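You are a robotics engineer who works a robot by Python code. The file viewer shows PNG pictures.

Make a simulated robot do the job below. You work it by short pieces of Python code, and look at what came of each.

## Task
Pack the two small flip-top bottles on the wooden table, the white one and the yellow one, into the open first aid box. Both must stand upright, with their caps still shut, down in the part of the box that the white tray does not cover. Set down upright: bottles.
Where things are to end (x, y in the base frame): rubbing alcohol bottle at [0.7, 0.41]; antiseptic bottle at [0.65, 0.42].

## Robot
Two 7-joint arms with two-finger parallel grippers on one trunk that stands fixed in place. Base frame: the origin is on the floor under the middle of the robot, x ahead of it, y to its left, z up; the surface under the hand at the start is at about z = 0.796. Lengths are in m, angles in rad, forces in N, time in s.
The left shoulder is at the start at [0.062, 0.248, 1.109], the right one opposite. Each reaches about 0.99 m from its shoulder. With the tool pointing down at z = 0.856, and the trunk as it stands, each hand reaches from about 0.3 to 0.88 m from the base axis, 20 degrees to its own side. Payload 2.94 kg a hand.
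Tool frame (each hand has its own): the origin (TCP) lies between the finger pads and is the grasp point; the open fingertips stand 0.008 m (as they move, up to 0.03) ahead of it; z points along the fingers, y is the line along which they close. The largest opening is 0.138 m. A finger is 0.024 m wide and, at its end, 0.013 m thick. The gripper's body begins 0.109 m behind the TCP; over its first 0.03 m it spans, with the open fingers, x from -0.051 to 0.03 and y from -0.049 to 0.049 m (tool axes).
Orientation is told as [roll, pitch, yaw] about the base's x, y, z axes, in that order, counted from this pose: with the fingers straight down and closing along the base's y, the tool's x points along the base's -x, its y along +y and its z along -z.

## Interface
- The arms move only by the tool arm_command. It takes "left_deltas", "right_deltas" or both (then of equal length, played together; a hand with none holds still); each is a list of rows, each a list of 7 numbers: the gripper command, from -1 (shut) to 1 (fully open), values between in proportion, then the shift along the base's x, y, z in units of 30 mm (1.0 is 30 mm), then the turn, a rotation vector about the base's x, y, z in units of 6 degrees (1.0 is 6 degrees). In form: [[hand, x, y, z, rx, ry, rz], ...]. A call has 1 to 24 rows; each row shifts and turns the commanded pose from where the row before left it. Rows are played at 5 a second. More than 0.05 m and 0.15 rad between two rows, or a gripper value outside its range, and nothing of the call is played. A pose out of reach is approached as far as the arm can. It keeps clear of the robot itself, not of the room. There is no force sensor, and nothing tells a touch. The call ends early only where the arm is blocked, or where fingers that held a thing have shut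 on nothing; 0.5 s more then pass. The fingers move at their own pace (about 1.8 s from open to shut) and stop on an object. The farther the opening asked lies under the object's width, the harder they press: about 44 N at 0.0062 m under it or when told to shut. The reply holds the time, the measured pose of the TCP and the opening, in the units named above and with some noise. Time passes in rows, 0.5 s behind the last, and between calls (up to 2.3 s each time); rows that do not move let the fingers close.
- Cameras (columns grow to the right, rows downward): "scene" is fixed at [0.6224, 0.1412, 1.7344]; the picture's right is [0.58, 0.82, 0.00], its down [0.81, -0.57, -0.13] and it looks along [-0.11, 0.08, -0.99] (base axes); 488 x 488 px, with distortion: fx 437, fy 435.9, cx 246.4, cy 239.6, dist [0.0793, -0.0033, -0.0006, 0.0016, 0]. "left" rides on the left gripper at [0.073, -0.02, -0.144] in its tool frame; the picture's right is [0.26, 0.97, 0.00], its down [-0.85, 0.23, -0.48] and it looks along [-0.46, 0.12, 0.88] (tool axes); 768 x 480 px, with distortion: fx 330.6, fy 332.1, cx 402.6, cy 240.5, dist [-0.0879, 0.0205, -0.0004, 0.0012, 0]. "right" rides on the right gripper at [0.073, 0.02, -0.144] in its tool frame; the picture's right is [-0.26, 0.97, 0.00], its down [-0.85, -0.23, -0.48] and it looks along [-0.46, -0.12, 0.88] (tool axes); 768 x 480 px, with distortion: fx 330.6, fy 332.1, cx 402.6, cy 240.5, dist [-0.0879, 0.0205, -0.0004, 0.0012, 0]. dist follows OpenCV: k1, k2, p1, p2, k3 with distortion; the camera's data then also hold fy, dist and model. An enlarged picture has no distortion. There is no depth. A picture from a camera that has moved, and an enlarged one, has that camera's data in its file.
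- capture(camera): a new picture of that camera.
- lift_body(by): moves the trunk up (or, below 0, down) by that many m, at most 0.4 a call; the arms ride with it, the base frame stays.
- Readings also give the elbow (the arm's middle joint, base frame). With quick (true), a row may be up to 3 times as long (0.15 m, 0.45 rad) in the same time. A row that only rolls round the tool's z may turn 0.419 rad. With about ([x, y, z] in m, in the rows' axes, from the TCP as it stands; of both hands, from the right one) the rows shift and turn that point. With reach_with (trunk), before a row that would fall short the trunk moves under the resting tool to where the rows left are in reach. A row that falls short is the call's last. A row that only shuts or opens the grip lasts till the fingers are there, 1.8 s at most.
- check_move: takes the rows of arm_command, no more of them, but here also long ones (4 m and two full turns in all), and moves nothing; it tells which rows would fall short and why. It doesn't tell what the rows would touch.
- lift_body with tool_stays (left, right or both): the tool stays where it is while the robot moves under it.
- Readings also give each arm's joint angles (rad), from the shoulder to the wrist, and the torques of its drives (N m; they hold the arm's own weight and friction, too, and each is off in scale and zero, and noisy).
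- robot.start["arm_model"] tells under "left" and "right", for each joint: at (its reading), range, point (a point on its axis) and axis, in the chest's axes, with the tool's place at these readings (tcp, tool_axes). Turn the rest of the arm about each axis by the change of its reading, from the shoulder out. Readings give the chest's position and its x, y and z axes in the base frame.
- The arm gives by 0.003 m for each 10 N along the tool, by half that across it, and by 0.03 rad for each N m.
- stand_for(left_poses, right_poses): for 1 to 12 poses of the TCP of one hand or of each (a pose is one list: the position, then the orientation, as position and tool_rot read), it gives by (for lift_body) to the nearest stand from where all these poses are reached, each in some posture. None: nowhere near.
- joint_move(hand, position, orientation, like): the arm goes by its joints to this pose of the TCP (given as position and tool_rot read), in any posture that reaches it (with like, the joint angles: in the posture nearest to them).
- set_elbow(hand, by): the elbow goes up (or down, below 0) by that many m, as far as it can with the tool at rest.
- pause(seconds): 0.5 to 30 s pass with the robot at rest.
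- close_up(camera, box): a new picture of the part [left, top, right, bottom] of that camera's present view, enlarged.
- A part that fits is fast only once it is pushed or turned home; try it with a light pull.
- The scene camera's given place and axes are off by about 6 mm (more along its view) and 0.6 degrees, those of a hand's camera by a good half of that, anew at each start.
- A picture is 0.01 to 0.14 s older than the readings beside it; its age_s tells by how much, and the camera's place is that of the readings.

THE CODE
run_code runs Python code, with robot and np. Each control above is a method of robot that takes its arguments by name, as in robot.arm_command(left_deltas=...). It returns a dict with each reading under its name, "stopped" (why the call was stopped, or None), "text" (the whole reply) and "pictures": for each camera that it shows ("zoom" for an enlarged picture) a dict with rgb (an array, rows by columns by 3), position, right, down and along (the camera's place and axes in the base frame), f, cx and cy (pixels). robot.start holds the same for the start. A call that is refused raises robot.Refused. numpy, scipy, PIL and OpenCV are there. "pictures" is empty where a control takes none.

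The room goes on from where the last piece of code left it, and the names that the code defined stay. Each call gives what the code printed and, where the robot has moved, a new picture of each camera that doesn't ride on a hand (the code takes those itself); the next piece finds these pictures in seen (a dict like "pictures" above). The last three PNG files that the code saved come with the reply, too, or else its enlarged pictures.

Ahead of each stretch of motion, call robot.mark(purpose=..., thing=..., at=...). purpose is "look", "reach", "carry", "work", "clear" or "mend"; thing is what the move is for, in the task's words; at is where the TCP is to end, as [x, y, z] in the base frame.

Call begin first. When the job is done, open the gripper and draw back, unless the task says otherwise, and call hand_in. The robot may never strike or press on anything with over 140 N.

Request:
begin()

```text
The code runs in /workdir/runs/start0.
t: 0.0
left_position: [0.5338, 0.4632, 1.114]
left_tool_rot: [0.0, 0.0, 0.002]
left_gripper_width: 0.1379
left_joint angles: [-0.36, 2.313, 0.71, 1.632, 2.246, -1.593, 0.407]
left_joint torques: [13.34, 9.8, 8.59, -7.27, -1.17, -0.09, -0.3]
left_elbow: [0.1814, 0.518, 1.3449]
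right_position: [0.5875, -0.0412, 1.0414]
right_tool_rot: [0.001, 0.003, 0.001]
right_gripper_width: 0.1383
right_joint angles: [1.923, 0.803, -1.347, 1.379, -1.265, 1.681, -2.138]
right_joint torques: [26.37, 9.27, 10.49, -1.92, 1.24, -0.14, -0.23]
right_elbow: [0.436, -0.3503, 1.2507]
trunk travel left (down, up): [-0.28, 0.454]
chest position: [0.0492, 0.0005, 1.1095]
chest axes: [[0.9904, 0.0, -0.1381], [0.0, 1.0, -0.0002], [0.1381, 0.0002, 0.9904]]
at 0 s; pictures: scene
```

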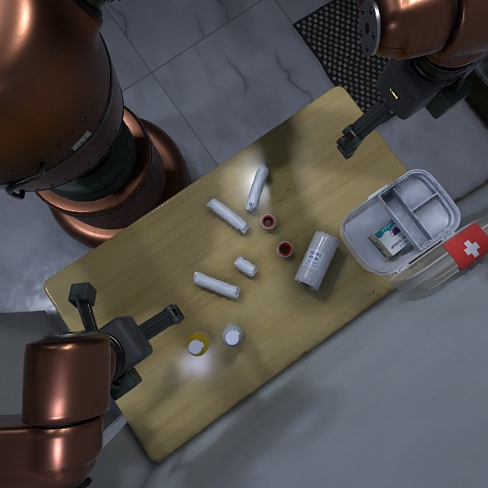

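```python
import json
from PIL import Image
def save(p,name): Image.fromarray(p['rgb']).save(name)
print({k:v for k,v in robot.start.items() if k!='pictures'})
s0=robot.start['pictures']['scene']
print({k:v for k,v in s0.items() if k!='rgb'})
zb=robot.close_up(camera='scene',box=[330,155,488,313])['pictures']['zoom']; save(zb,'zb.png')
zo=robot.close_up(camera='scene',box=[170,295,260,385])['pictures']['zoom']; save(zo,'zo.png')
za=robot.close_up(camera='scene',box=[140,100,488,448])['pictures']['zoom']; save(za,'za.png')
print({k:v for k,v in zb.items() if k!='rgb'}, zb['rgb'].shape)
```

```text
{'stopped': None, 'text': 't: 0.0\nleft_position: [0.5338, 0.4632, 1.114]\nleft_tool_rot: [0.0, 0.0, 0.002]\nleft_gripper_width: 0.1379\nleft_joint angles: [-0.36, 2.313, 0.71, 1.632, 2.246, -1.593, 0.407]\nleft_joint torques: [13.34, 9.8, 8.59, -7.27, -1.17, -0.09, -0.3]\nleft_elbow: [0.1814, 0.518, 1.3449]\nright_position: [0.5875, -0.0412, 1.0414]\nright_tool_rot: [0.001, 0.003, 0.001]\nright_gripper_width: 0.1383\nright_joint angles: [1.923, 0.803, -1.347, 1.379, -1.265, 1.681, -2.138]\nright_joint torques: [26.37, 9.27, 10.49, -1.92, 1.24, -0.14, -0.23]\nright_elbow: [0.436, -0.3503, 1.2507]\ntrunk travel left (down, up): [-0.28, 0.454]\nchest position: [0.0492, 0.0005, 1.1095]\nchest axes: [[0.9904, 0.0, -0.1381], [0.0, 1.0, -0.0002], [0.1381, 0.0002, 0.9904]]', 't': 0.0, 'left_position': [0.5338, 0.4632, 1.114], 'left_tool_rot': [0.0, 0.0, 0.002], 'left_gripper_width': 0.1379, 'left_joint angles': [-0.36, 2.313, 0.71, 1.632, 2.246, -1.593, 0.407], 'left_joint torques': [13.34, 9.8, 8.59, -7.27, -1.17, -0.09, -0.3], 'left_elbow': [0.1814, 0.518, 1.3449], 'right_position': [0.5875, -0.0412, 1.0414], 'right_tool_rot': [0.001, 0.003, 0.001], 'right_gripper_width': 0.1383, 'right_joint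 angles': [1.923, 0.803, -1.347, 1.379, -1.265, 1.681, -2.138], 'right_joint torques': [26.37, 9.27, 10.49, -1.92, 1.24, -0.14, -0.23], 'right_elbow': [0.436, -0.3503, 1.2507], 'trunk travel left (down, up)': [-0.28, 0.454], 'chest position': [0.0492, 0.0005, 1.1095], 'chest axes': [[0.9904, 0.0, -0.1381], [0.0, 1.0, -0.0002], [0.1381, 0.0002, 0.9904]], 'arm_model': {'left': {'at': [-0.35936, 2.31221, 0.70983, 1.63206, 2.24572, -1.59366, 0.40719], 'range': [[-1.15192, 2.96706], [-0.40143, 2.56563], [-2.56563, 2.56563], [0.03491, 2.51327], [-2.86234, 2.86234], [-2.00713, 2.00713], [-3.00197, 3.00197]], 'point': [[0.0196, 0.1747, 0.0001], [0.0119, 0.2482, 0.0015], [0.0287, 0.3319, 0.0744], [0.0971, 0.5162, 0.2507], [0.2038, 0.4954, 0.2882], [0.4425, 0.4628, 0.327], [0.4501, 0.4628, 0.2725]], 'axis': [[0.0001, -0.9553, -0.2957], [0.9362, 0.1041, -0.3357], [-0.15, -0.7455, -0.6494], [0.369, 0.5672, -0.7363], [-0.9063, 0.395, -0.15], [-0.3913, -0.9186, -0.0551], [-0.1387, -0.0003, 0.9903]], 'slides': [False, False, False, False, False, False, False], 'tcp': [0.4781, 0.4628, 0.0725], 'tool_axes': [[-0.9903, -0.0009, -0.1387], [-0.001, 1.0, 0.0002], [0.1387, 0.0003, -0.9903]]}, 'right': {'at': [1.92335, 0.80303, -1.34722, 1.37916, -1.26467, 1.68005, -2.13855], 'range': [[-1.15192, 2.96706], [-0.40143, 2.56563], [-2.56563, 2.56563], [0.03491, 2.51327], [-2.86234, 2.86234], [-2.00713, 2.00713], [-3.00197, 3.00197]], 'point': [[0.0196, -0.1752, 0.0001], [0.0401, -0.2405, 0.0281], [0.1324, -0.2822, 0.0766], [0.3594, -0.3501, 0.193], [0.4397, -0.2746, 0.226], [0.5059, -0.0424, 0.2612], [0.5134, -0.0424, 0.2067]], 'axis': [[-0.0001, -0.9554, 0.2953], [0.3457, -0.2771, -0.8965], [0.8221, -0.3712, 0.4317], [-0.4374, 0.0737, 0.8962], [0.5144, 0.838, 0.1821], [-0.8351, 0.5378, -0.1155],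 [0.1374, 0.0007, -0.9905]], 'slides': [False, False, False, False, False, False, False], 'tcp': [0.5412, -0.0422, 0.0066], 'tool_axes': [[-0.9905, 0.0, -0.1374], [-0.0001, 1.0, 0.0007], [0.1374, 0.0007, -0.9905]]}}}
{'position': array([0.6224, 0.1412, 1.7344]), 'right': array([0.5779, 0.8161, 0.    ]), 'down': array([ 0.8091, -0.573 , -0.1305]), 'along': array([-0.1065,  0.0754, -0.9914]), 'f': 437.0, 'cx': 246.4, 'cy': 239.6, 'fy': 435.9, 'dist': array([ 0.0793, -0.0033, -0.0006,  0.0016,  0.    ]), 'model': 'radial', 'age_s': 0.074}
{'position': array([0.6224, 0.1412, 1.7344]), 'right': array([0.5779, 0.8161, 0.    ]), 'down': array([ 0.8091, -0.573 , -0.1305]), 'along': array([-0.1065,  0.0754, -0.9914]), 'f': 1354.0, 'cx': -249.7, 'cy': 261.0, 'age_s': 0.074} (488, 488, 3)
at 0 s; pictures: zb.png, zo.png, za.png
```

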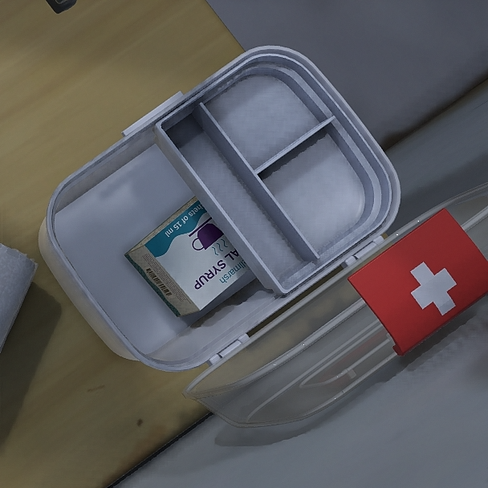

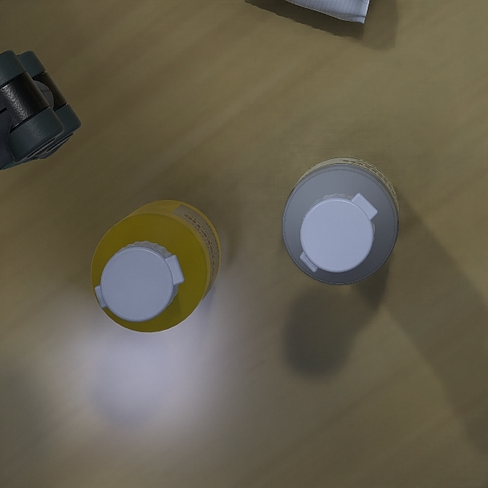

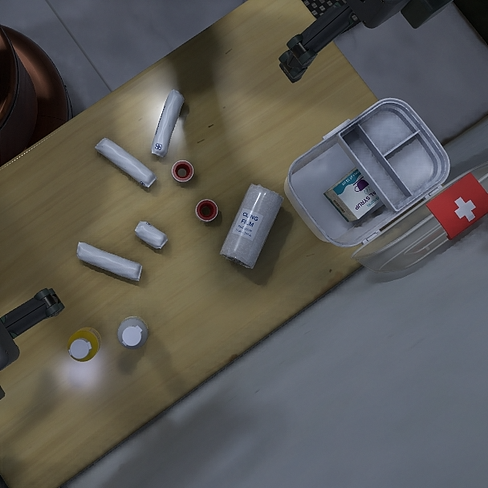

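```python
l0=robot.capture(camera='left')['pictures']['left']; save(l0,'l0.png')
r0=robot.capture(camera='right')['pictures']['right']; save(r0,'r0.png')
for p in (l0,r0): print({k:v for k,v in p.items() if k!='rgb'})
```

```text
{'position': array([0.4604, 0.4429, 1.2575]), 'right': array([-2.644e-01,  9.644e-01,  9.000e-04]), 'down': array([0.8485, 0.2322, 0.4754]), 'along': array([ 0.4583,  0.1265, -0.8798]), 'f': 330.6, 'cx': 402.6, 'cy': 240.5, 'fy': 332.1, 'dist': array([-0.0879,  0.0205, -0.0004,  0.0012,  0.    ]), 'model': 'radial', 'age_s': 0.047}
{'position': array([ 0.5165, -0.0213,  1.187 ]), 'right': array([2.600e-01, 9.656e-01, 1.000e-04]), 'down': array([ 0.8495, -0.2289,  0.4755]), 'along': array([ 0.4592, -0.1235, -0.8797]), 'f': 330.6, 'cx': 402.6, 'cy': 240.5, 'fy': 332.1, 'dist': array([-0.0879,  0.0205, -0.0004,  0.0012,  0.    ]), 'model': 'radial', 'age_s': 0.042}
at 0 s; pictures: l0.png, r0.png
```

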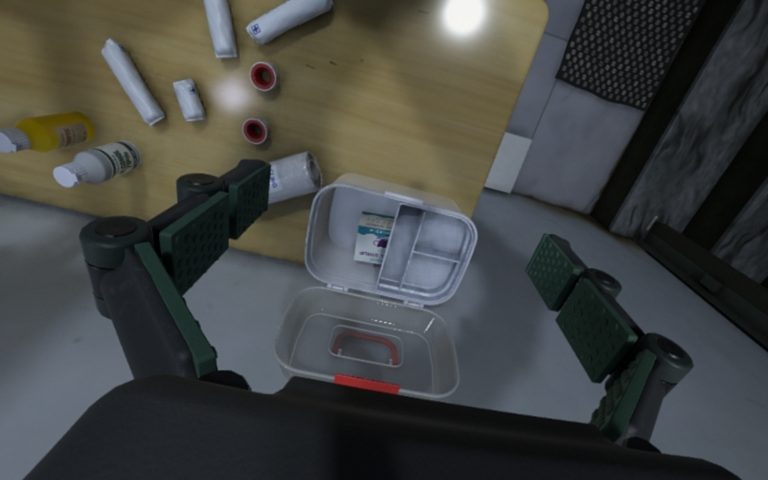

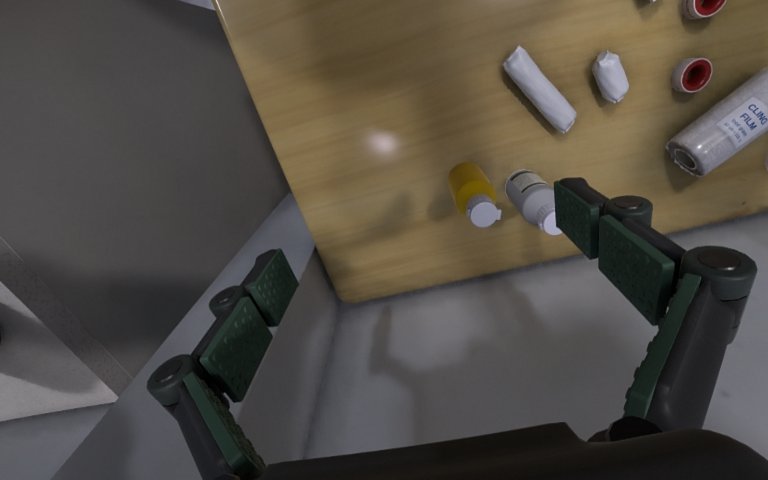

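```python
lb=robot.close_up(camera='left',box=[270,160,510,310])['pictures']['zoom']; save(lb,'lb.png')
lo=robot.close_up(camera='left',box=[0,95,168,200])['pictures']['zoom']; save(lo,'lo.png')
ro=robot.close_up(camera='right',box=[425,148,585,248])['pictures']['zoom']; save(ro,'ro.png')
for p in (lb,lo,ro): print({k:v for k,v in p.items() if k!='rgb'},p['rgb'].shape)
```

```text
{'position': array([0.4604, 0.4429, 1.2575]), 'right': array([-2.644e-01,  9.644e-01,  9.000e-04]), 'down': array([0.8485, 0.2322, 0.4754]), 'along': array([ 0.4583,  0.1265, -0.8798]), 'f': 1039.9, 'cx': 425.7, 'cy': 257.5, 'age_s': 0.047} (480, 768, 3)
{'position': array([0.4604, 0.4429, 1.2575]), 'right': array([-2.644e-01,  9.644e-01,  9.000e-04]), 'down': array([0.8485, 0.2322, 0.4754]), 'along': array([ 0.4583,  0.1265, -0.8798]), 'f': 1264.7, 'cx': 1708.8, 'cy': 626.8, 'age_s': 0.047} (480, 768, 3)
{'position': array([ 0.5165, -0.0213,  1.187 ]), 'right': array([2.600e-01, 9.656e-01, 1.000e-04]), 'down': array([ 0.8495, -0.2289,  0.4755]), 'along': array([ 0.4592, -0.1235, -0.8797]), 'f': 1533.0, 'cx': -103.8, 'cy': 442.2, 'age_s': 0.042} (480, 768, 3)
at 0 s; pictures: lb.png, lo.png, ro.png
```

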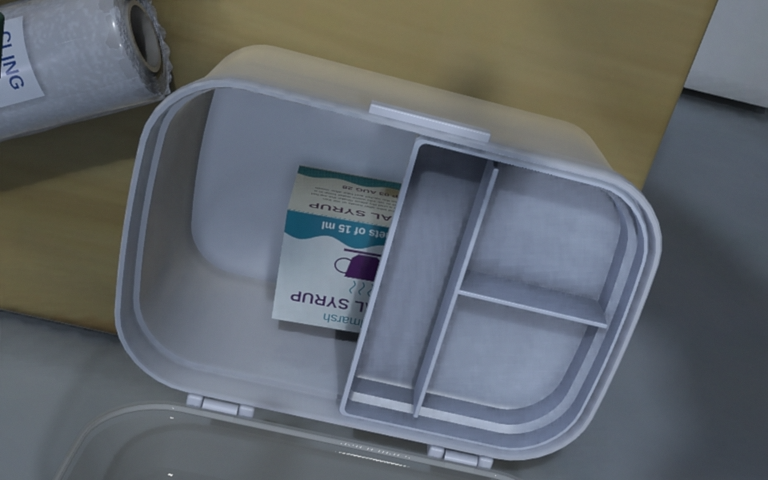

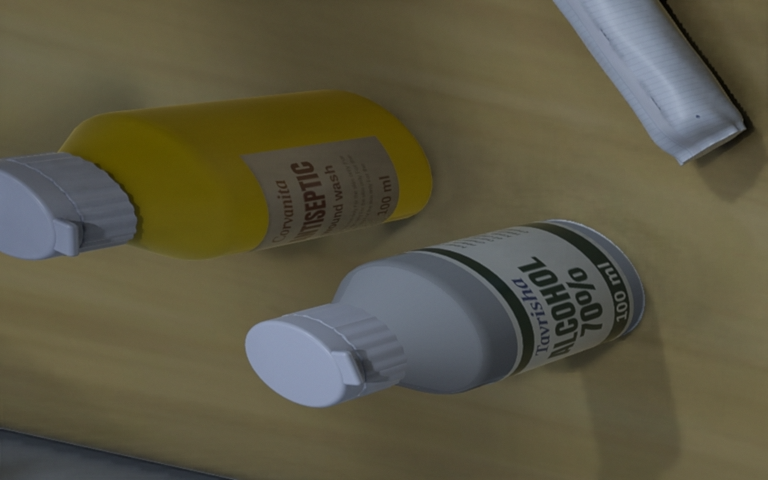

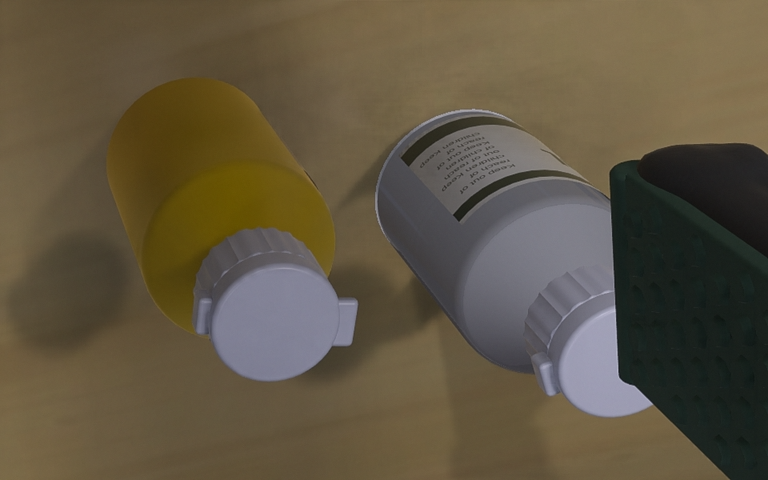

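```python
import cv2
def ray(p,u,v):
    if 'dist' in p:
        K=np.array([[p['f'],0,p['cx']],[0,p['fy'],p['cy']],[0,0,1.]])
        x,y=cv2.undistortPoints(np.array([[[u,v]]],float),K,np.array(p['dist'],float))[0,0]
    else:
        x,y=(u-p['cx'])/p['f'],(v-p['cy'])/p['f']
    d=np.array(p['along'])+x*np.array(p['right'])+y*np.array(p['down'])
    return np.array(p['position']),d/np.linalg.norm(d)
def onz(p,u,v,z):
    o,d=ray(p,u,v); return o+d*(z-o[2])/d[2]
def tri(*obs):
    A=np.zeros((3,3));b=np.zeros(3);R=[]
    for p,u,v in obs:
        o,d=ray(p,u,v);M=np.eye(3)-np.outer(d,d);A+=M;b+=M@o;R.append((o,M))
    x=np.linalg.solve(A,b)
    return x.round(4),[round(float(np.linalg.norm(M@(x-o))),4) for o,M in R]
def proj(p,X):
    X=np.atleast_2d(X)-np.array(p['position'])
    c=np.stack([X@np.array(p['right']),X@np.array(p['down']),X@np.array(p['along'])],1)
    if 'dist' in p:
        K=np.array([[p['f'],0,p['cx']],[0,p['fy'],p['cy']],[0,0,1.]])
        return cv2.projectPoints(c,np.zeros(3),np.zeros(3),K,np.array(p['dist'],float))[0][:,0]
    return np.stack([p['cx']+p['f']*c[:,0]/c[:,2],p['cy']+p['f']*c[:,1]/c[:,2]],1)
np.set_printoptions(precision=4,suppress=True)
print('ycap',tri((zo,136,284),(ro,275,322),(lo,13,208)), tri((zo,136,284),(ro,275,322)),tri((ro,275,322),(lo,13,208)))
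print('wcap',tri((zo,337,235),(ro,619,360),(lo,296,363)), tri((zo,337,235),(lo,296,363)),tri((ro,619,360),(lo,296,363)))
print('tray corner near',tri((zb,156,124),(lb,417,140)))
print('tray corner far',tri((zb,282,294),(lb,342,412)))
print('tray T',tri((zb,256,173),(lb,459,291)))
print('tray div end',tri((zb,334,118),(lb,606,325)))
print('latch',tri((zb,123,131),(lb,371,104)),tri((zb,180,92),(lb,490,133)))
print('carton top corners',tri((zb,146,247),(lb,287,209)),tri((zb,199,312),(lb,273,318)))
print('hinge',tri((zb,230,349),(lb,220,406)),tri((zb,365,250),(lb,460,457)))
```

```text
ycap (array([0.6459, 0.0161, 0.9079]), [0.0061, 0.009, 0.0067]) (array([0.6417, 0.0154, 0.9354]), [0.0002, 0.0002]) (array([0.6482, 0.0189, 0.9065]), [0.0072, 0.0072])
wcap (array([0.6714, 0.0808, 0.9096]), [0.0053, 0.0083, 0.0065]) (array([0.6702, 0.0764, 0.8988]), [0.0015, 0.0015]) (array([0.6737, 0.0833, 0.9083]), [0.0068, 0.0068])
tray corner near (array([0.6106, 0.4789, 0.8675]), [0.0031, 0.0031])
tray corner far (array([0.7465, 0.4781, 0.8705]), [0.0053, 0.0053])
tray T (array([0.6742, 0.514 , 0.8659]), [0.0039, 0.0039])
tray div end (array([0.6746, 0.5808, 0.8642]), [0.005, 0.005])
latch (array([0.6016, 0.4581, 0.8662]), [0.0024, 0.0024]) (array([0.6023, 0.5072, 0.8617]), [0.003, 0.003])
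carton top corners (array([0.6731, 0.4349, 0.8315]), [0.0024, 0.0024]) (array([0.7292, 0.4385, 0.8333]), [0.0045, 0.0045])
hinge (array([0.7537, 0.4253, 0.8769]), [0.0037, 0.0037]) (array([0.7533, 0.5363, 0.8767]), [0.0047, 0.0047])
at 0 s; pictures: none, as the robot has not moved
```

```python
def cu(cam,box): return robot.close_up(camera=cam,box=box)['pictures']['zoom']
sm=cu('scene',[180,150,345,315]); save(sm,'sm.png')
lm=cu('left',[85,0,357,170]); save(lm,'lm.png')
rm=cu('right',[480,0,768,180]); save(rm,'rm.png')
```

```text
at 0 s; pictures: sm.png, lm.png, rm.png
```

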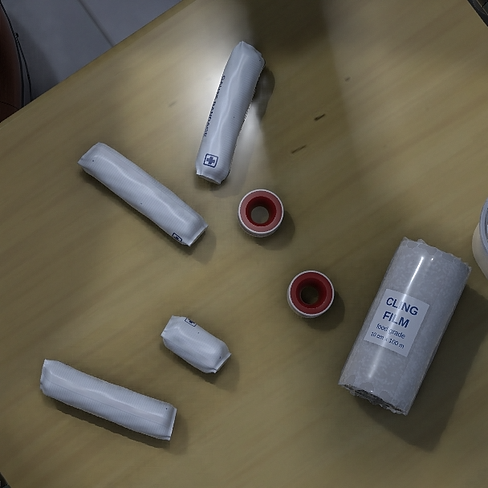

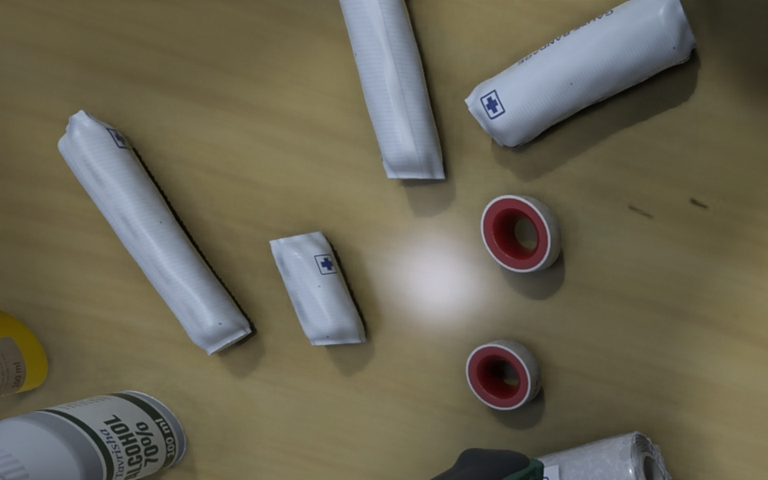

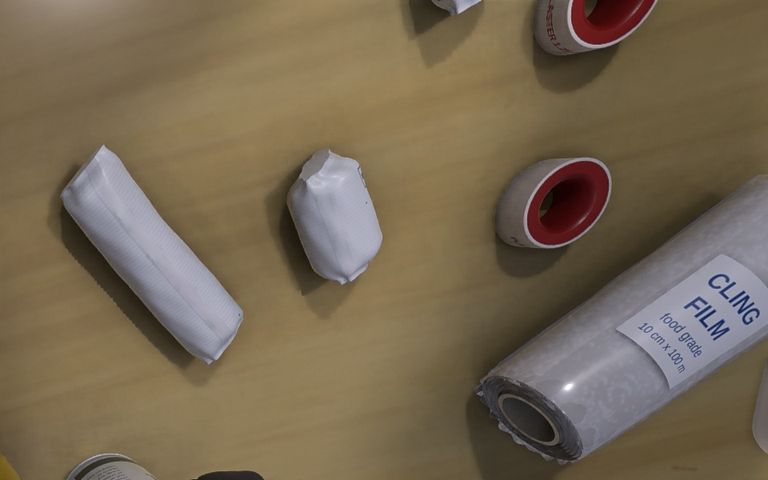

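```python
from scipy.spatial.transform import Rotation as Rot
R0=np.diag([-1.,1,-1])
def toolR(rpy): return Rot.from_euler('xyz',rpy).as_matrix()@R0
st=robot.start
lf1=cu('left',[70,145,326,305]); lf2=cu('left',[470,225,726,385])
sf=cu('scene',[322,95,402,175])
Rl=toolR(st['left_tool_rot']); pl=np.array(st['left_position'])
tips=np.array([[sx*0.012,sy*0.069,0.008] for sy in(-1,1) for sx in (-1,1)])
def draw(p,X,name,col=(255,0,0),line=False):
    im=p['rgb'].copy()
    for u,v in proj(p,X):
        if abs(u)<5000 and abs(v)<5000: cv2.circle(im,(int(round(u)),int(round(v))),2,col,-1)
    Image.fromarray(im).save(name)
for p,n in ((lf1,'a.png'),(lf2,'b.png'),(sf,'c.png')):
    draw(p,tips@Rl.T+pl,n); print(proj(p,tips@Rl.T+pl))
```

```text
[[ 602.736   227.3144]
 [ 612.3883  106.74  ]
 [1281.8125  386.5589]
 [1333.78    288.2371]]
[[-559.677    -8.0735]
 [-549.9258 -129.8833]
 [ 126.357   152.8024]
 [ 178.8569   53.4733]]
[[213.1473 364.9984]
 [153.2609 287.1824]
 [660.0422  50.5711]
 [599.3781 -24.8104]]
at 0 s; pictures: a.png, b.png, c.png
```

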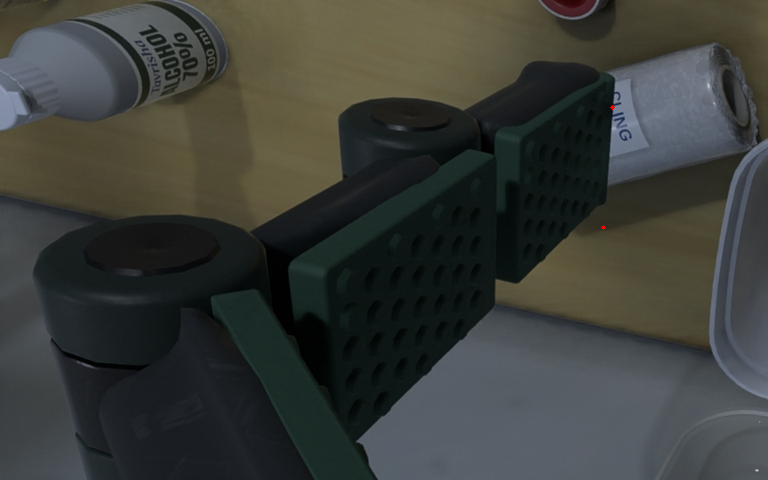

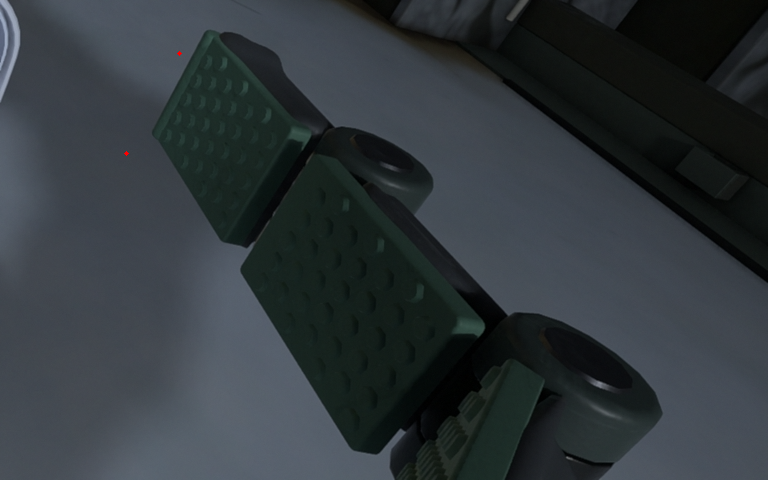

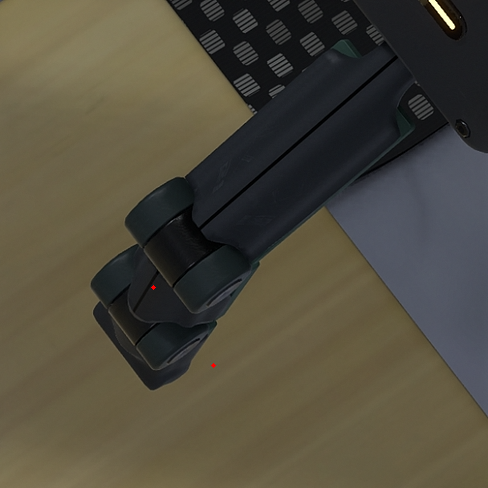

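```python
rf1=cu('right',[100,240,356,400]); rf2=cu('right',[500,165,756,325])
Rr=toolR(st['right_tool_rot']); pr=np.array(st['right_position'])
sf2=cu('scene',[120,280,200,360])
for p,n in ((rf1,'a.png'),(rf2,'b.png'),(sf2,'c.png')):
    draw(p,tips@Rr.T+pr,n); print(proj(p,tips@Rr.T+pr))
```

```text
[[ 582.0611   92.4855]
 [ 529.67     -7.2619]
 [1264.4955  -68.3184]
 [1254.7894 -190.5012]]
[[-573.1808  311.8934]
 [-625.0927  213.0585]
 [ 103.0109  152.5605]
 [  93.3935   31.4954]]
[[ -90.9935  608.7054]
 [-142.3902  529.3612]
 [ 358.7291  288.4785]
 [ 306.4818  211.4646]]
at 0 s; pictures: a.png, b.png, c.png
```

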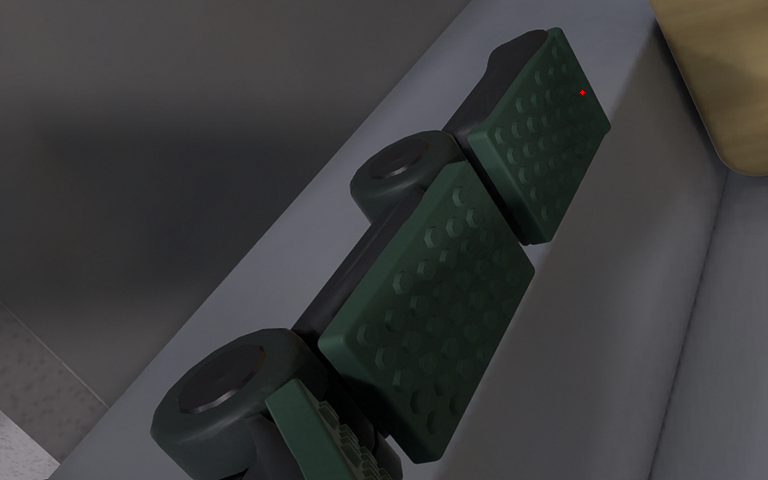

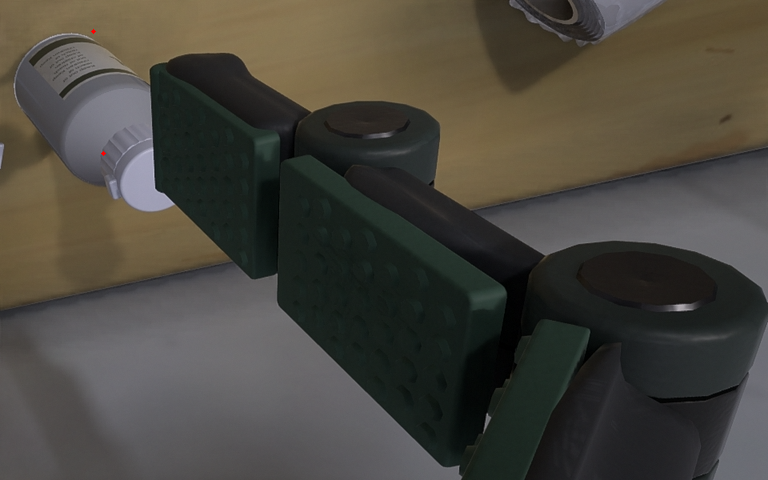

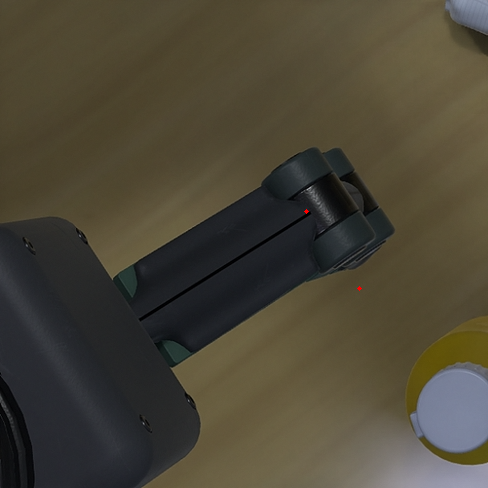

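```python
from scipy.optimize import least_squares
def corr(p,c):
    # c: translation (cam axes), rotation vector (cam axes)
    M=np.stack([p['right'],p['down'],p['along']],1)
    U,_,Vt=np.linalg.svd(M); M=U@Vt
    M2=M@Rot.from_rotvec(c[3:]).as_matrix()
    q=dict(p); q['position']=np.array(p['position'])+M@c[:3]; q['right'],q['down'],q['along']=M2.T
    return q
for p in (s0,zb,zo,za,sm,sf,sf2): p['cam']='s'
for p in (l0,lb,lo,lm,lf1,lf2): p['cam']='l'
for p in (r0,ro,rm,rf1,rf2): p['cam']='r'
feats={
'ycap':[(zo,136,284),(ro,275,322),(lo,13,208)],
'wcap':[(zo,337,235),(ro,619,360),(lo,296,363)],
'trn':[(zb,156,124),(lb,417,140)],
'trf':[(zb,282,294),(lb,342,412)],
'trT':[(zb,256,173),(lb,459,291)],
'trd':[(zb,334,118),(lb,606,325)],
'la1':[(zb,123,131),(lb,371,104)],'la2':[(zb,180,92),(lb,490,133)],
'h1':[(zb,230,349),(lb,220,406)],'h2':[(zb,365,250),(lb,460,457)],
'm1':[(sm,320,117),(lm,699,204)],'m2':[(sm,298,149),(lm,640,211)],
'tape1':[(sm,261,211),(lm,516,233)],'tape2':[(sm,311,293),(lm,498,377),(rm,569,202)],
'cross1':[(sm,210.5,160.5),(lm,492,104)],'cross2':[(sm,190,321),(lm,326,264)],
'lab1':[(sm,364,339),(rm,616,329)],'lab2':[(sm,406,355),(rm,671,389)],'lab3':[(sm,387,289),(rm,722,254)],
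'ytab':[(zo,178,268),(ro,355,322),(lo,75,239)],
}
names=list(feats)
X0=np.array([tri(*feats[n])[0] for n in names])
pads={ # picture, side, [tip+,tip-,db+,db-,mf+,mf-,mb+,mb-], knuckle1, knuckle2
0:(lf1,-1,[(614,76),(606,203),(520,135),(517,282),(495,155),(494,305),(328,272),None],(151,247),(410,114)),
1:(lf2,1,[(207,31),(152,133),(292,128),(222,240),(314,155),(240,270),(458,320),(352,449)],(589,358),(382,153)),
2:(rf1,-1,[(560,28),(611,128),(487,131),(550,241),(467,161),(535,271),(342,338),(440,459)],(222,379),(398,156)),
3:(rf2,1,[(151,67),(155,190),(256,137),(251,278),(282,161),(278,305),(472,294),(447,466)],(648,279),(367,120))}
def toolpose(p,side):
    # tool pose that goes with a hand camera's given data
    s=1 if side=='l' else -1
    Mc=np.array([[s*0.2588,0.9659,0],[-0.8497,s*0.2277,-0.4756],[-0.4594,s*0.1231,0.8797]]).T
    M=np.stack([p['right'],p['down'],p['along']],1)
    R=M@np.linalg.inv(Mc); return R
g0=np.array([0.008,-0.018,-0.022,-0.05,0.011,0.011, 0.014,0.082,-0.06, 0.012,0.08,-0.02])
def resid(v,verbose=False):
    C={'s':v[0:6],'l':v[6:12],'r':v[12:18]}; g=v[18:30]; X=v[30:].reshape(-1,3)
    r=[C['s'][:3]/np.array([.005,.005,.009]),C['s'][3:]/0.008]
    for k in 'lr': r+= [C[k][:3]/0.003,C[k][3:]/0.005]
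    r.append([(g[0]-0.008)/0.001])
    for n,x in zip(names,X):
        for p,u,w in feats[n]:
            e=proj(corr(p,C[p['cam']]),x)[0]-(u,w); r.append(e/2.)
            if verbose: print(n,p['cam'],e.round(1),x)
        if n in('m1','m2'): r.append([(x[2]-0.796)/0.004])
    for p,s,pts,k1,k2 in pads.values():
        R,t=(Rl,pl) if p['cam']=='l' else (Rr,pr)
        q=corr(p,C[p['cam']])
        P=[[sx*g[4+(i>1)],s*0.069,g[i]] for i in range(4) for sx in (1,-1)]+[[g[6],s*g[7],g[8]],[g[9],s*g[10],g[11]]]
        uv=proj(q,np.array(P)@R.T+t)
        for a,b in zip(uv,pts+[k1,k2]):
            if b is not None:
                r.append((a-b)/4.)
        if verbose: print('pad',[(a-b).round(1) for a,b in zip(uv,pts+[k1,k2]) if b is not None])
    for p,s,R,t,k in ((sf,-1,Rl,pl,(187,246)),(sf2,1,Rr,pr,(318,207))):
        e=proj(corr(p,C['s']),R@np.array([0,s*g[7],g[8]])+t)[0]-k; r.append(e/5.)
        if verbose: print('kn',e)
    return np.concatenate([np.ravel(a) for a in r])
v0=np.concatenate([np.zeros(18),g0,X0.ravel()])
sol=least_squares(resid,v0,x_scale=0.003,loss='soft_l1')
resid(sol.x,True); print(sol.x[:18].reshape(3,6),sol.x[18:30],sol.cost)
CC={'s':sol.x[0:6],'l':sol.x[6:12],'r':sol.x[12:18]}
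def K(p): return corr(p,CC[p['cam']])
```

```text
ycap s [ 1.2 -0.2] [0.6494 0.0125 0.8985]
ycap r [-0.7 -1.1] [0.6494 0.0125 0.8985]
ycap l [-0.5  1.5] [0.6494 0.0125 0.8985]
wcap s [-1.8  0.9] [0.6753 0.0781 0.8995]
wcap r [0.8 0.5] [0.6753 0.0781 0.8995]
wcap l [ 0.6 -0.8] [0.6753 0.0781 0.8995]
trn s [ 0.7 -0. ] [0.6125 0.4775 0.882 ]
trn l [-0.2 -0.3] [0.6125 0.4775 0.882 ]
trf s [ 1.6 -0.3] [0.7481 0.4787 0.8776]
trf l [-0.7 -0.7] [0.7481 0.4787 0.8776]
trT s [-0.5  0.1] [0.6753 0.5126 0.877 ]
trT l [0.2 0.2] [0.6753 0.5126 0.877 ]
trd s [-0.1  0.1] [0.6757 0.5781 0.8755]
trd l [0.1 0.1] [0.6757 0.5781 0.8755]
la1 s [0. 0.] [0.6037 0.4573 0.8806]
la1 l [-0. -0.] [0.6037 0.4573 0.8806]
la2 s [-0.2  0. ] [0.604  0.5045 0.8781]
la2 l [0.1 0.1] [0.604  0.5045 0.8781]
h1 s [-0.8  0.1] [0.7555 0.4264 0.8831]
h1 l [0.3 0.4] [0.7555 0.4264 0.8831]
h2 s [-1.3  0.4] [0.7546 0.5358 0.8836]
h2 l [0.7 0.6] [0.7546 0.5358 0.8836]
m1 s [ 0.  -0.4] [0.4866 0.3563 0.7952]
m1 l [-0.2  0.1] [0.4866 0.3563 0.7952]
m2 s [ 0.2 -0.4] [0.4971 0.3286 0.7949]
m2 l [-0.3  0.1] [0.4971 0.3286 0.7949]
tape1 s [-0.5 -0.3] [0.5212 0.276  0.81  ]
tape1 l [0.1 0.3] [0.5212 0.276  0.81  ]
tape2 s [ 0.  -1.8] [0.5906 0.2717 0.8117]
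tape2 l [-0.  -0.7] [0.5906 0.2717 0.8117]
tape2 r [0.  1.2] [0.5906 0.2717 0.8117]
cross1 s [-0.3 -0.2] [0.4711 0.2662 0.8194]
cross1 l [0.  0.2] [0.4711 0.2662 0.8194]
cross2 s [0.6 0.4] [0.5587 0.1877 0.8114]
cross2 l [-0.1 -0.4] [0.5587 0.1877 0.8114]
lab1 s [-0. -0.] [0.6403 0.2792 0.8351]
lab1 r [-0.  0.] [0.6403 0.2792 0.8351]
lab2 s [0.1 1.3] [0.6665 0.2941 0.848 ]
lab2 r [ 0.1 -0.6] [0.6665 0.2941 0.848 ]
lab3 s [-0.2 -0.8] [0.6205 0.3133 0.8359]
lab3 r [-0.1  0.4] [0.6205 0.3133 0.8359]
ytab s [ 1.3 -0.4] [0.6532 0.0277 0.8996]
ytab r [-0.4 -0. ] [0.6532 0.0277 0.8996]
ytab l [-0.3 -0. ] [0.6532 0.0277 0.8996]
pad [array([-2.7, -3.9]), array([-4. , -7.3]), array([2.1, 0.6]), array([ 0.8, -0.3]), array([ 1.7, -0. ]), array([ 0.3, -0.4]), array([3.7, 0.7]), array([-1.7,  0.2]), array([ 0.3, -0.3])]
pad [array([ 1.8, -2.4]), array([ 3. , -2.8]), array([ 0.4, -1.5]), array([-0.2,  1.2]), array([ 0.8, -0.6]), array([0.5, 0.5]), array([-0.8,  1.6]), array([-1.6,  3.4]), array([-6.6,  2.9]), array([ 0.1, -0.2])]
pad [array([-1.9, -1.3]), array([-3.1, -3.1]), array([-1. ,  0.5]), array([0.7, 0.7]), array([-0.2,  0.3]), array([-0.3,  1.5]), array([2.8, 1.1]), array([1.2, 3.8]), array([ 0.4, -1.9]), array([0.7, 1.9])]
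pad [array([ 2.7, -3.4]), array([ 4.7, -6.9]), array([-2.4,  0.9]), array([2.1, 0.2]), array([-0.1, -0.8]), array([ 1.1, -1.5]), array([-6.4,  3.2]), array([-4.7,  3.3]), array([ 1.9, -3. ]), array([ 0.2, -1.1])]
kn [ 1.5751 -0.3788]
kn [-3.7504  3.832 ]
[[ 0.0022  0.0057 -0.0077  0.0045  0.0034 -0.0076]
 [-0.0019  0.0063  0.0066  0.0063 -0.0047  0.0015]
 [-0.0072 -0.0039  0.0057  0.0122 -0.0026 -0.0037]] [ 0.0073 -0.0258 -0.0329 -0.0658  0.0115  0.0113  0.0113  0.0835 -0.0679
  0.0125  0.0815 -0.0293] 27.356890374866282
at 0 s; pictures: none, as the robot has not moved
```

```python
F=dict(zip(names,sol.x[30:].reshape(-1,3)))
def circ(c,r,z,n=60):
    a=np.linspace(0,2*np.pi,n); return np.stack([c[0]+r*np.cos(a),c[1]+r*np.sin(a),np.full(n,z)],1)
def over(p,curves,name,q=None):
    im=p['rgb'].copy(); q=q or K(p)
    im=np.clip(im.astype(float)*1.3,0,255).astype(np.uint8)
    cols=[(255,0,0),(0,255,0),(0,200,255),(255,0,255),(255,255,0)]
    for i,c in enumerate(curves):
        cv2.polylines(im,[np.round(proj(q,c)*16).astype(np.int32)],False,cols[i%5],1,cv2.LINE_AA,4)
    Image.fromarray(im).save(name)
cur=[]
for c,rb in ((F['ycap'],0.02),(F['wcap'],0.02)):
    cur+=[circ(c,0.0125,c[2]),circ(c,0.013,c[2]-0.005),circ(c,0.013,c[2]-0.018),circ(c,rb,0.86),circ(c,rb,0.796)]
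over(lo,cur,'a.png');over(ro,cur,'b.png');over(zo,cur,'c.png')
```

```text
at 0 s; pictures: a.png, b.png, c.png
```

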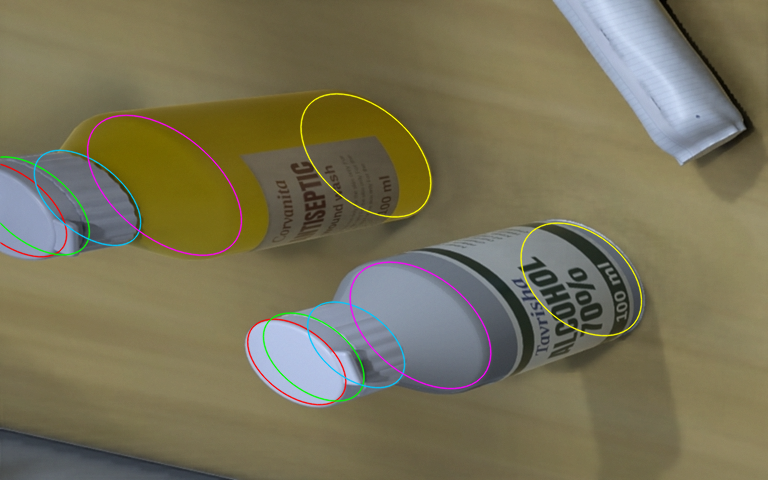

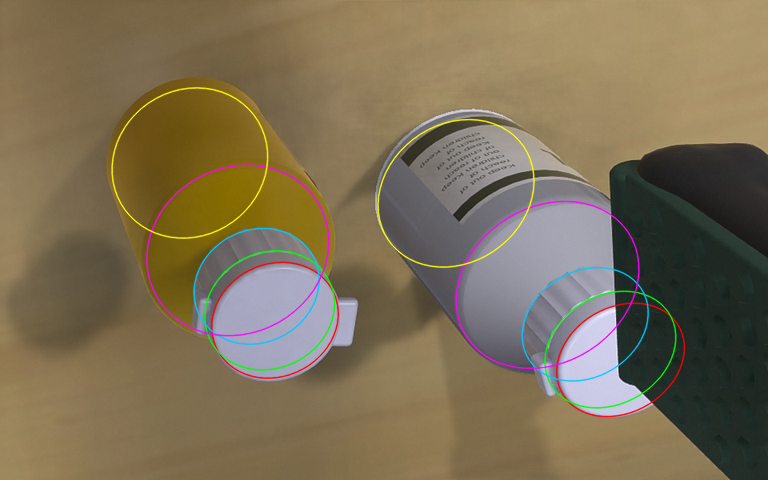

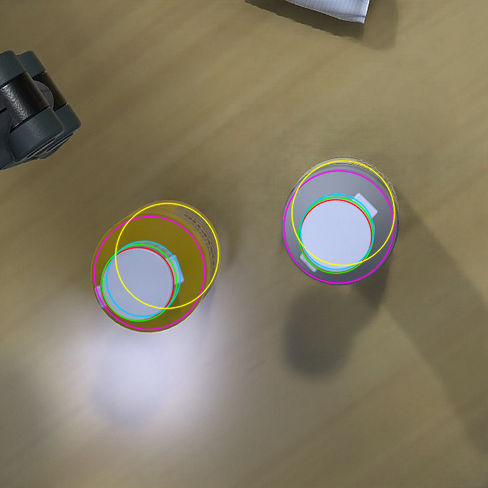

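```python
zb2=cu('scene',[335,195,425,285]); zb2['cam']='s'
lb2=cu('left',[275,170,467,290]); lb2['cam']='l'
W=np.array([0.70,0.41]);Y=np.array([0.65,0.42])
cur=[circ(W,0.021,0.80),circ(Y,0.021,0.80),circ(W,0.021,0.86),circ(Y,0.021,0.86)]
over(zb2,cur,'a.png');over(lb2,cur,'b.png')
Image.open('a.png').resize((976,976),Image.LANCZOS).save('a.png')
Image.open('b.png').resize((1536,960),Image.LANCZOS).save('b.png')
```

```text
at 0 s; pictures: a.png, b.png
```

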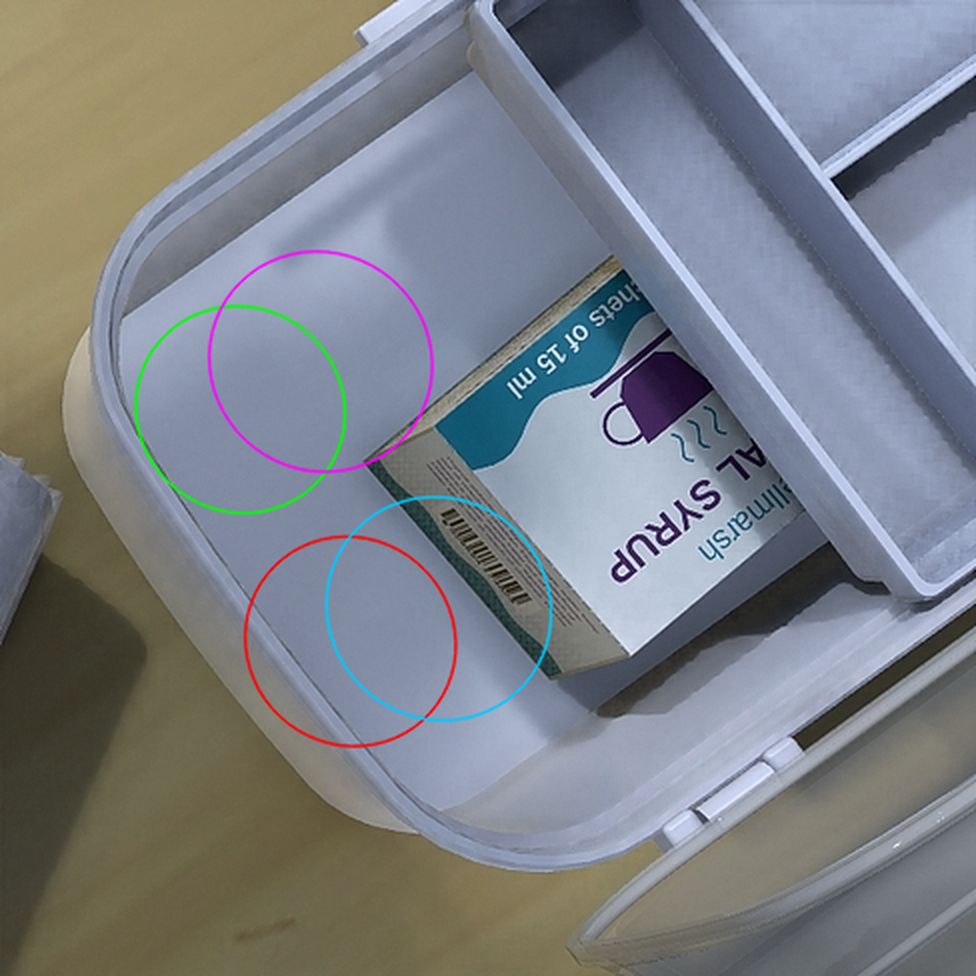

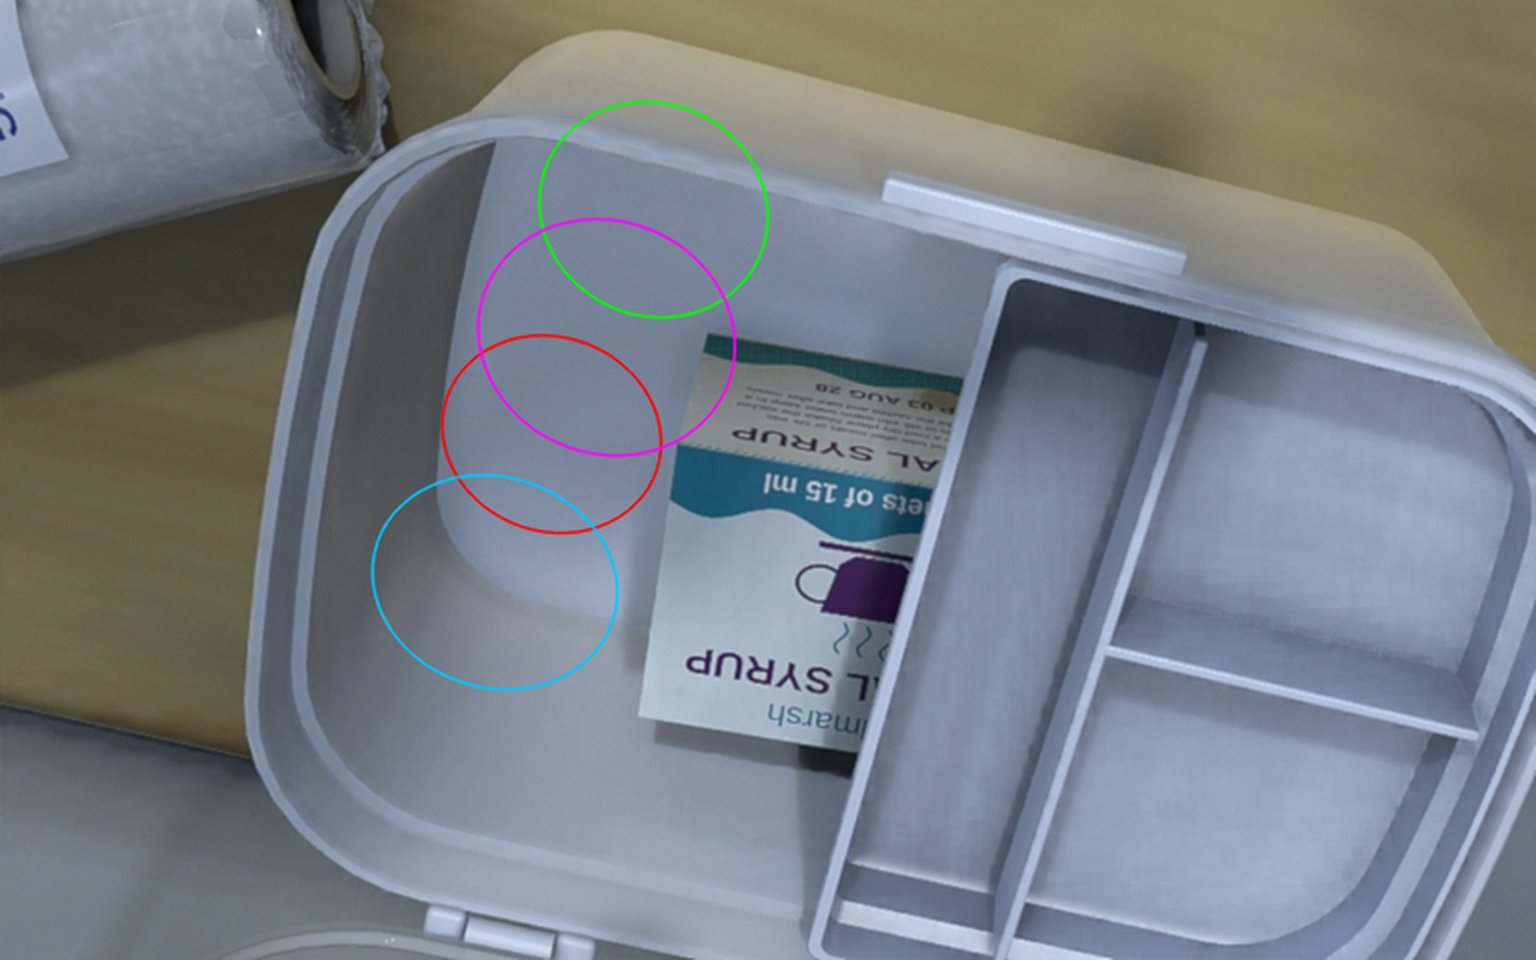

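```python
Z,L=K(zb2),K(lb2)
def t2(a,b): return tri((Z,a[0]/2-.25,a[1]/2-.25),(L,b[0]/2-.25,b[1]/2-.25))
print('carton bottom near',t2((366,464),(708,334)))
print('carton top near',t2((435,425),(677,446)))
print('carton top far',t2((630,657),(639,717)))
print('carton bottom far',onz(Z,555/2,680/2,0.80))
for uv in [(495,145),(470,270),(450,380),(438,470),(445,530),(480,580),(530,603),(610,620)]: print('floor edge',onz(L,uv[0]/2,uv[1]/2,0.80))
for uv in [(125,318),(300,193),(465,75),(560,735),(460,805)]: print('floor edge s',onz(Z,uv[0]/2,uv[1]/2,0.80))
for uv in [(365,260),(335,450),(308,660),(440,828),(800,900),(600,145),(950,240)]: print('ledge',onz(L,uv[0]/2,uv[1]/2,0.872))
for uv in [(320,260),(285,480),(258,700),(440,895),(600,135)]: print('rim',onz(L,uv[0]/2,uv[1]/2,0.883))
print('lid',tri((K(s0),484,241),(K(l0),368,385)), tri((K(zb),349,278),(K(l0),335,375)),tri((K(zb),445,208),(K(l0),400,385)))
for yaw in (98.4,-81.6,74.3,-105.7,0):
    for P in ([0.675,0.078,0.91],[0.70,0.41,0.912]):
        d=(np.array(P)-pl)/0.03
        try: print(yaw,P,robot.check_move(left_deltas=[[0,*d,0,0,yaw/6]])['text'])
        except Exception as e: print(e)
```

```text
carton bottom near (array([0.6734, 0.435 , 0.7961]), [0.0004, 0.0004])
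carton top near (array([0.6727, 0.4348, 0.8464]), [0.0001, 0.0001])
carton top far (array([0.7296, 0.439 , 0.8445]), [0.0, 0.0])
carton bottom far [0.7298 0.4388 0.8   ]
floor edge [0.6451 0.3898 0.8   ]
floor edge [0.6704 0.3894 0.8   ]
floor edge [0.6936 0.3894 0.8   ]
floor edge [0.7131 0.3902 0.8   ]
floor edge [0.7257 0.3936 0.8   ]
floor edge [0.735  0.4021 0.8   ]
floor edge [0.7375 0.4126 0.8   ]
floor edge [0.7372 0.4287 0.8   ]
floor edge s [0.6221 0.4121 0.8   ]
floor edge s [0.6218 0.4564 0.8   ]
floor edge s [0.6214 0.4985 0.8   ]
floor edge s [0.7391 0.433  0.8   ]
floor edge s [0.7388 0.4082 0.8   ]
ledge [0.6412 0.3817 0.872 ]
ledge [0.6753 0.3819 0.872 ]
ledge [0.7159 0.383  0.872 ]
ledge [0.7439 0.4101 0.872 ]
ledge [0.7423 0.4746 0.872 ]
ledge [0.613  0.4138 0.872 ]
ledge [0.6139 0.4694 0.872 ]
rim [0.638  0.3769 0.883 ]
rim [0.6767 0.3767 0.883 ]
rim [0.7186 0.3777 0.883 ]
rim [0.7498 0.4132 0.883 ]
rim [0.6073 0.4143 0.883 ]
lid (array([0.7669, 0.495 , 1.0301]), [0.0128, 0.0128]) (array([0.7388, 0.4481, 1.0393]), [0.0003, 0.0003]) (array([0.7388, 0.5135, 1.0369]), [0.0008, 0.0008])
98.4 [0.675, 0.078, 0.91] left hand would fall short: row 1 (row 1: joint 1, 2 at its end (1 is at the shoulder); short by 0.219 m and 0.82 rad; another posture of the arm reaches the last pose; with reach_with the robot looks for a place from which the rows are in reach)
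98.4 [0.7, 0.41, 0.912] left hand would fall short: row 1 (row 1: joint 1, 2 at its end (1 is at the shoulder); short by 0.05 m and 0.314 rad; another posture of the arm reaches the last pose; with reach_with the robot looks for a place from which the rows are in reach)
-81.6 [0.675, 0.078, 0.91] left hand would fall short: row 1 (row 1: joint 1, 2 at its end (1 is at the shoulder); short by 0.218 m and 0.681 rad; another posture of the arm reaches the last pose; with reach_with the robot looks for a place from which the rows are in reach)
-81.6 [0.7, 0.41, 0.912] left hand would fall short: row 1 (row 1: joint 1, 2 at its end (1 is at the shoulder); short by 0.05 m and 0.262 rad; another posture of the arm reaches the last pose; with reach_with the robot looks for a place from which the rows are in reach)
74.3 [0.675, 0.078, 0.91] left hand would fall short: row 1 (row 1: joint 1, 2 at its end (1 is at the shoulder); short by 0.218 m and 0.628 rad; another posture of the arm reaches the last pose; with reach_with the robot looks for a place from which the rows are in reach)
74.3 [0.7, 0.41, 0.912] left hand would fall short: row 1 (row 1: joint 1, 2 at its end (1 is at the shoulder); short by 0.05 m and 0.244 rad; another posture of the arm reaches the last pose; with reach_with the robot looks for a place from which the rows are in reach)
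-105.7 [0.675, 0.078, 0.91] left hand would fall short: row 1 (row 1: joint 1, 2 at its end (1 is at the shoulder); short by 0.219 m and 0.89 rad; another posture of the arm reaches the last pose; with reach_with the robot looks for a place from which the rows are in reach)
-105.7 [0.7, 0.41, 0.912] left hand would fall short: row 1 (row 1: joint 1, 2 at its end (1 is at the shoulder); short by 0.049 m and 0.332 rad; another posture of the arm reaches the last pose; with reach_with the robot looks for a place from which the rows are in reach)
0 [0.675, 0.078, 0.91] left hand would fall short: row 1 (row 1: joint 1, 2 at its end (1 is at the shoulder); short by 0.218 m and 0.0 rad; another posture of the arm reaches the last pose; with reach_with the robot looks for a place from which the rows are in reach)
0 [0.7, 0.41, 0.912] left hand would fall short: row 1 (row 1: joint 1, 2 at its end (1 is at the shoulder); short by 0.05 m and 0.0 rad; another posture of the arm reaches the last pose; with reach_with the robot looks for a place from which the rows are in reach)
at 0 s; pictures: scene
```

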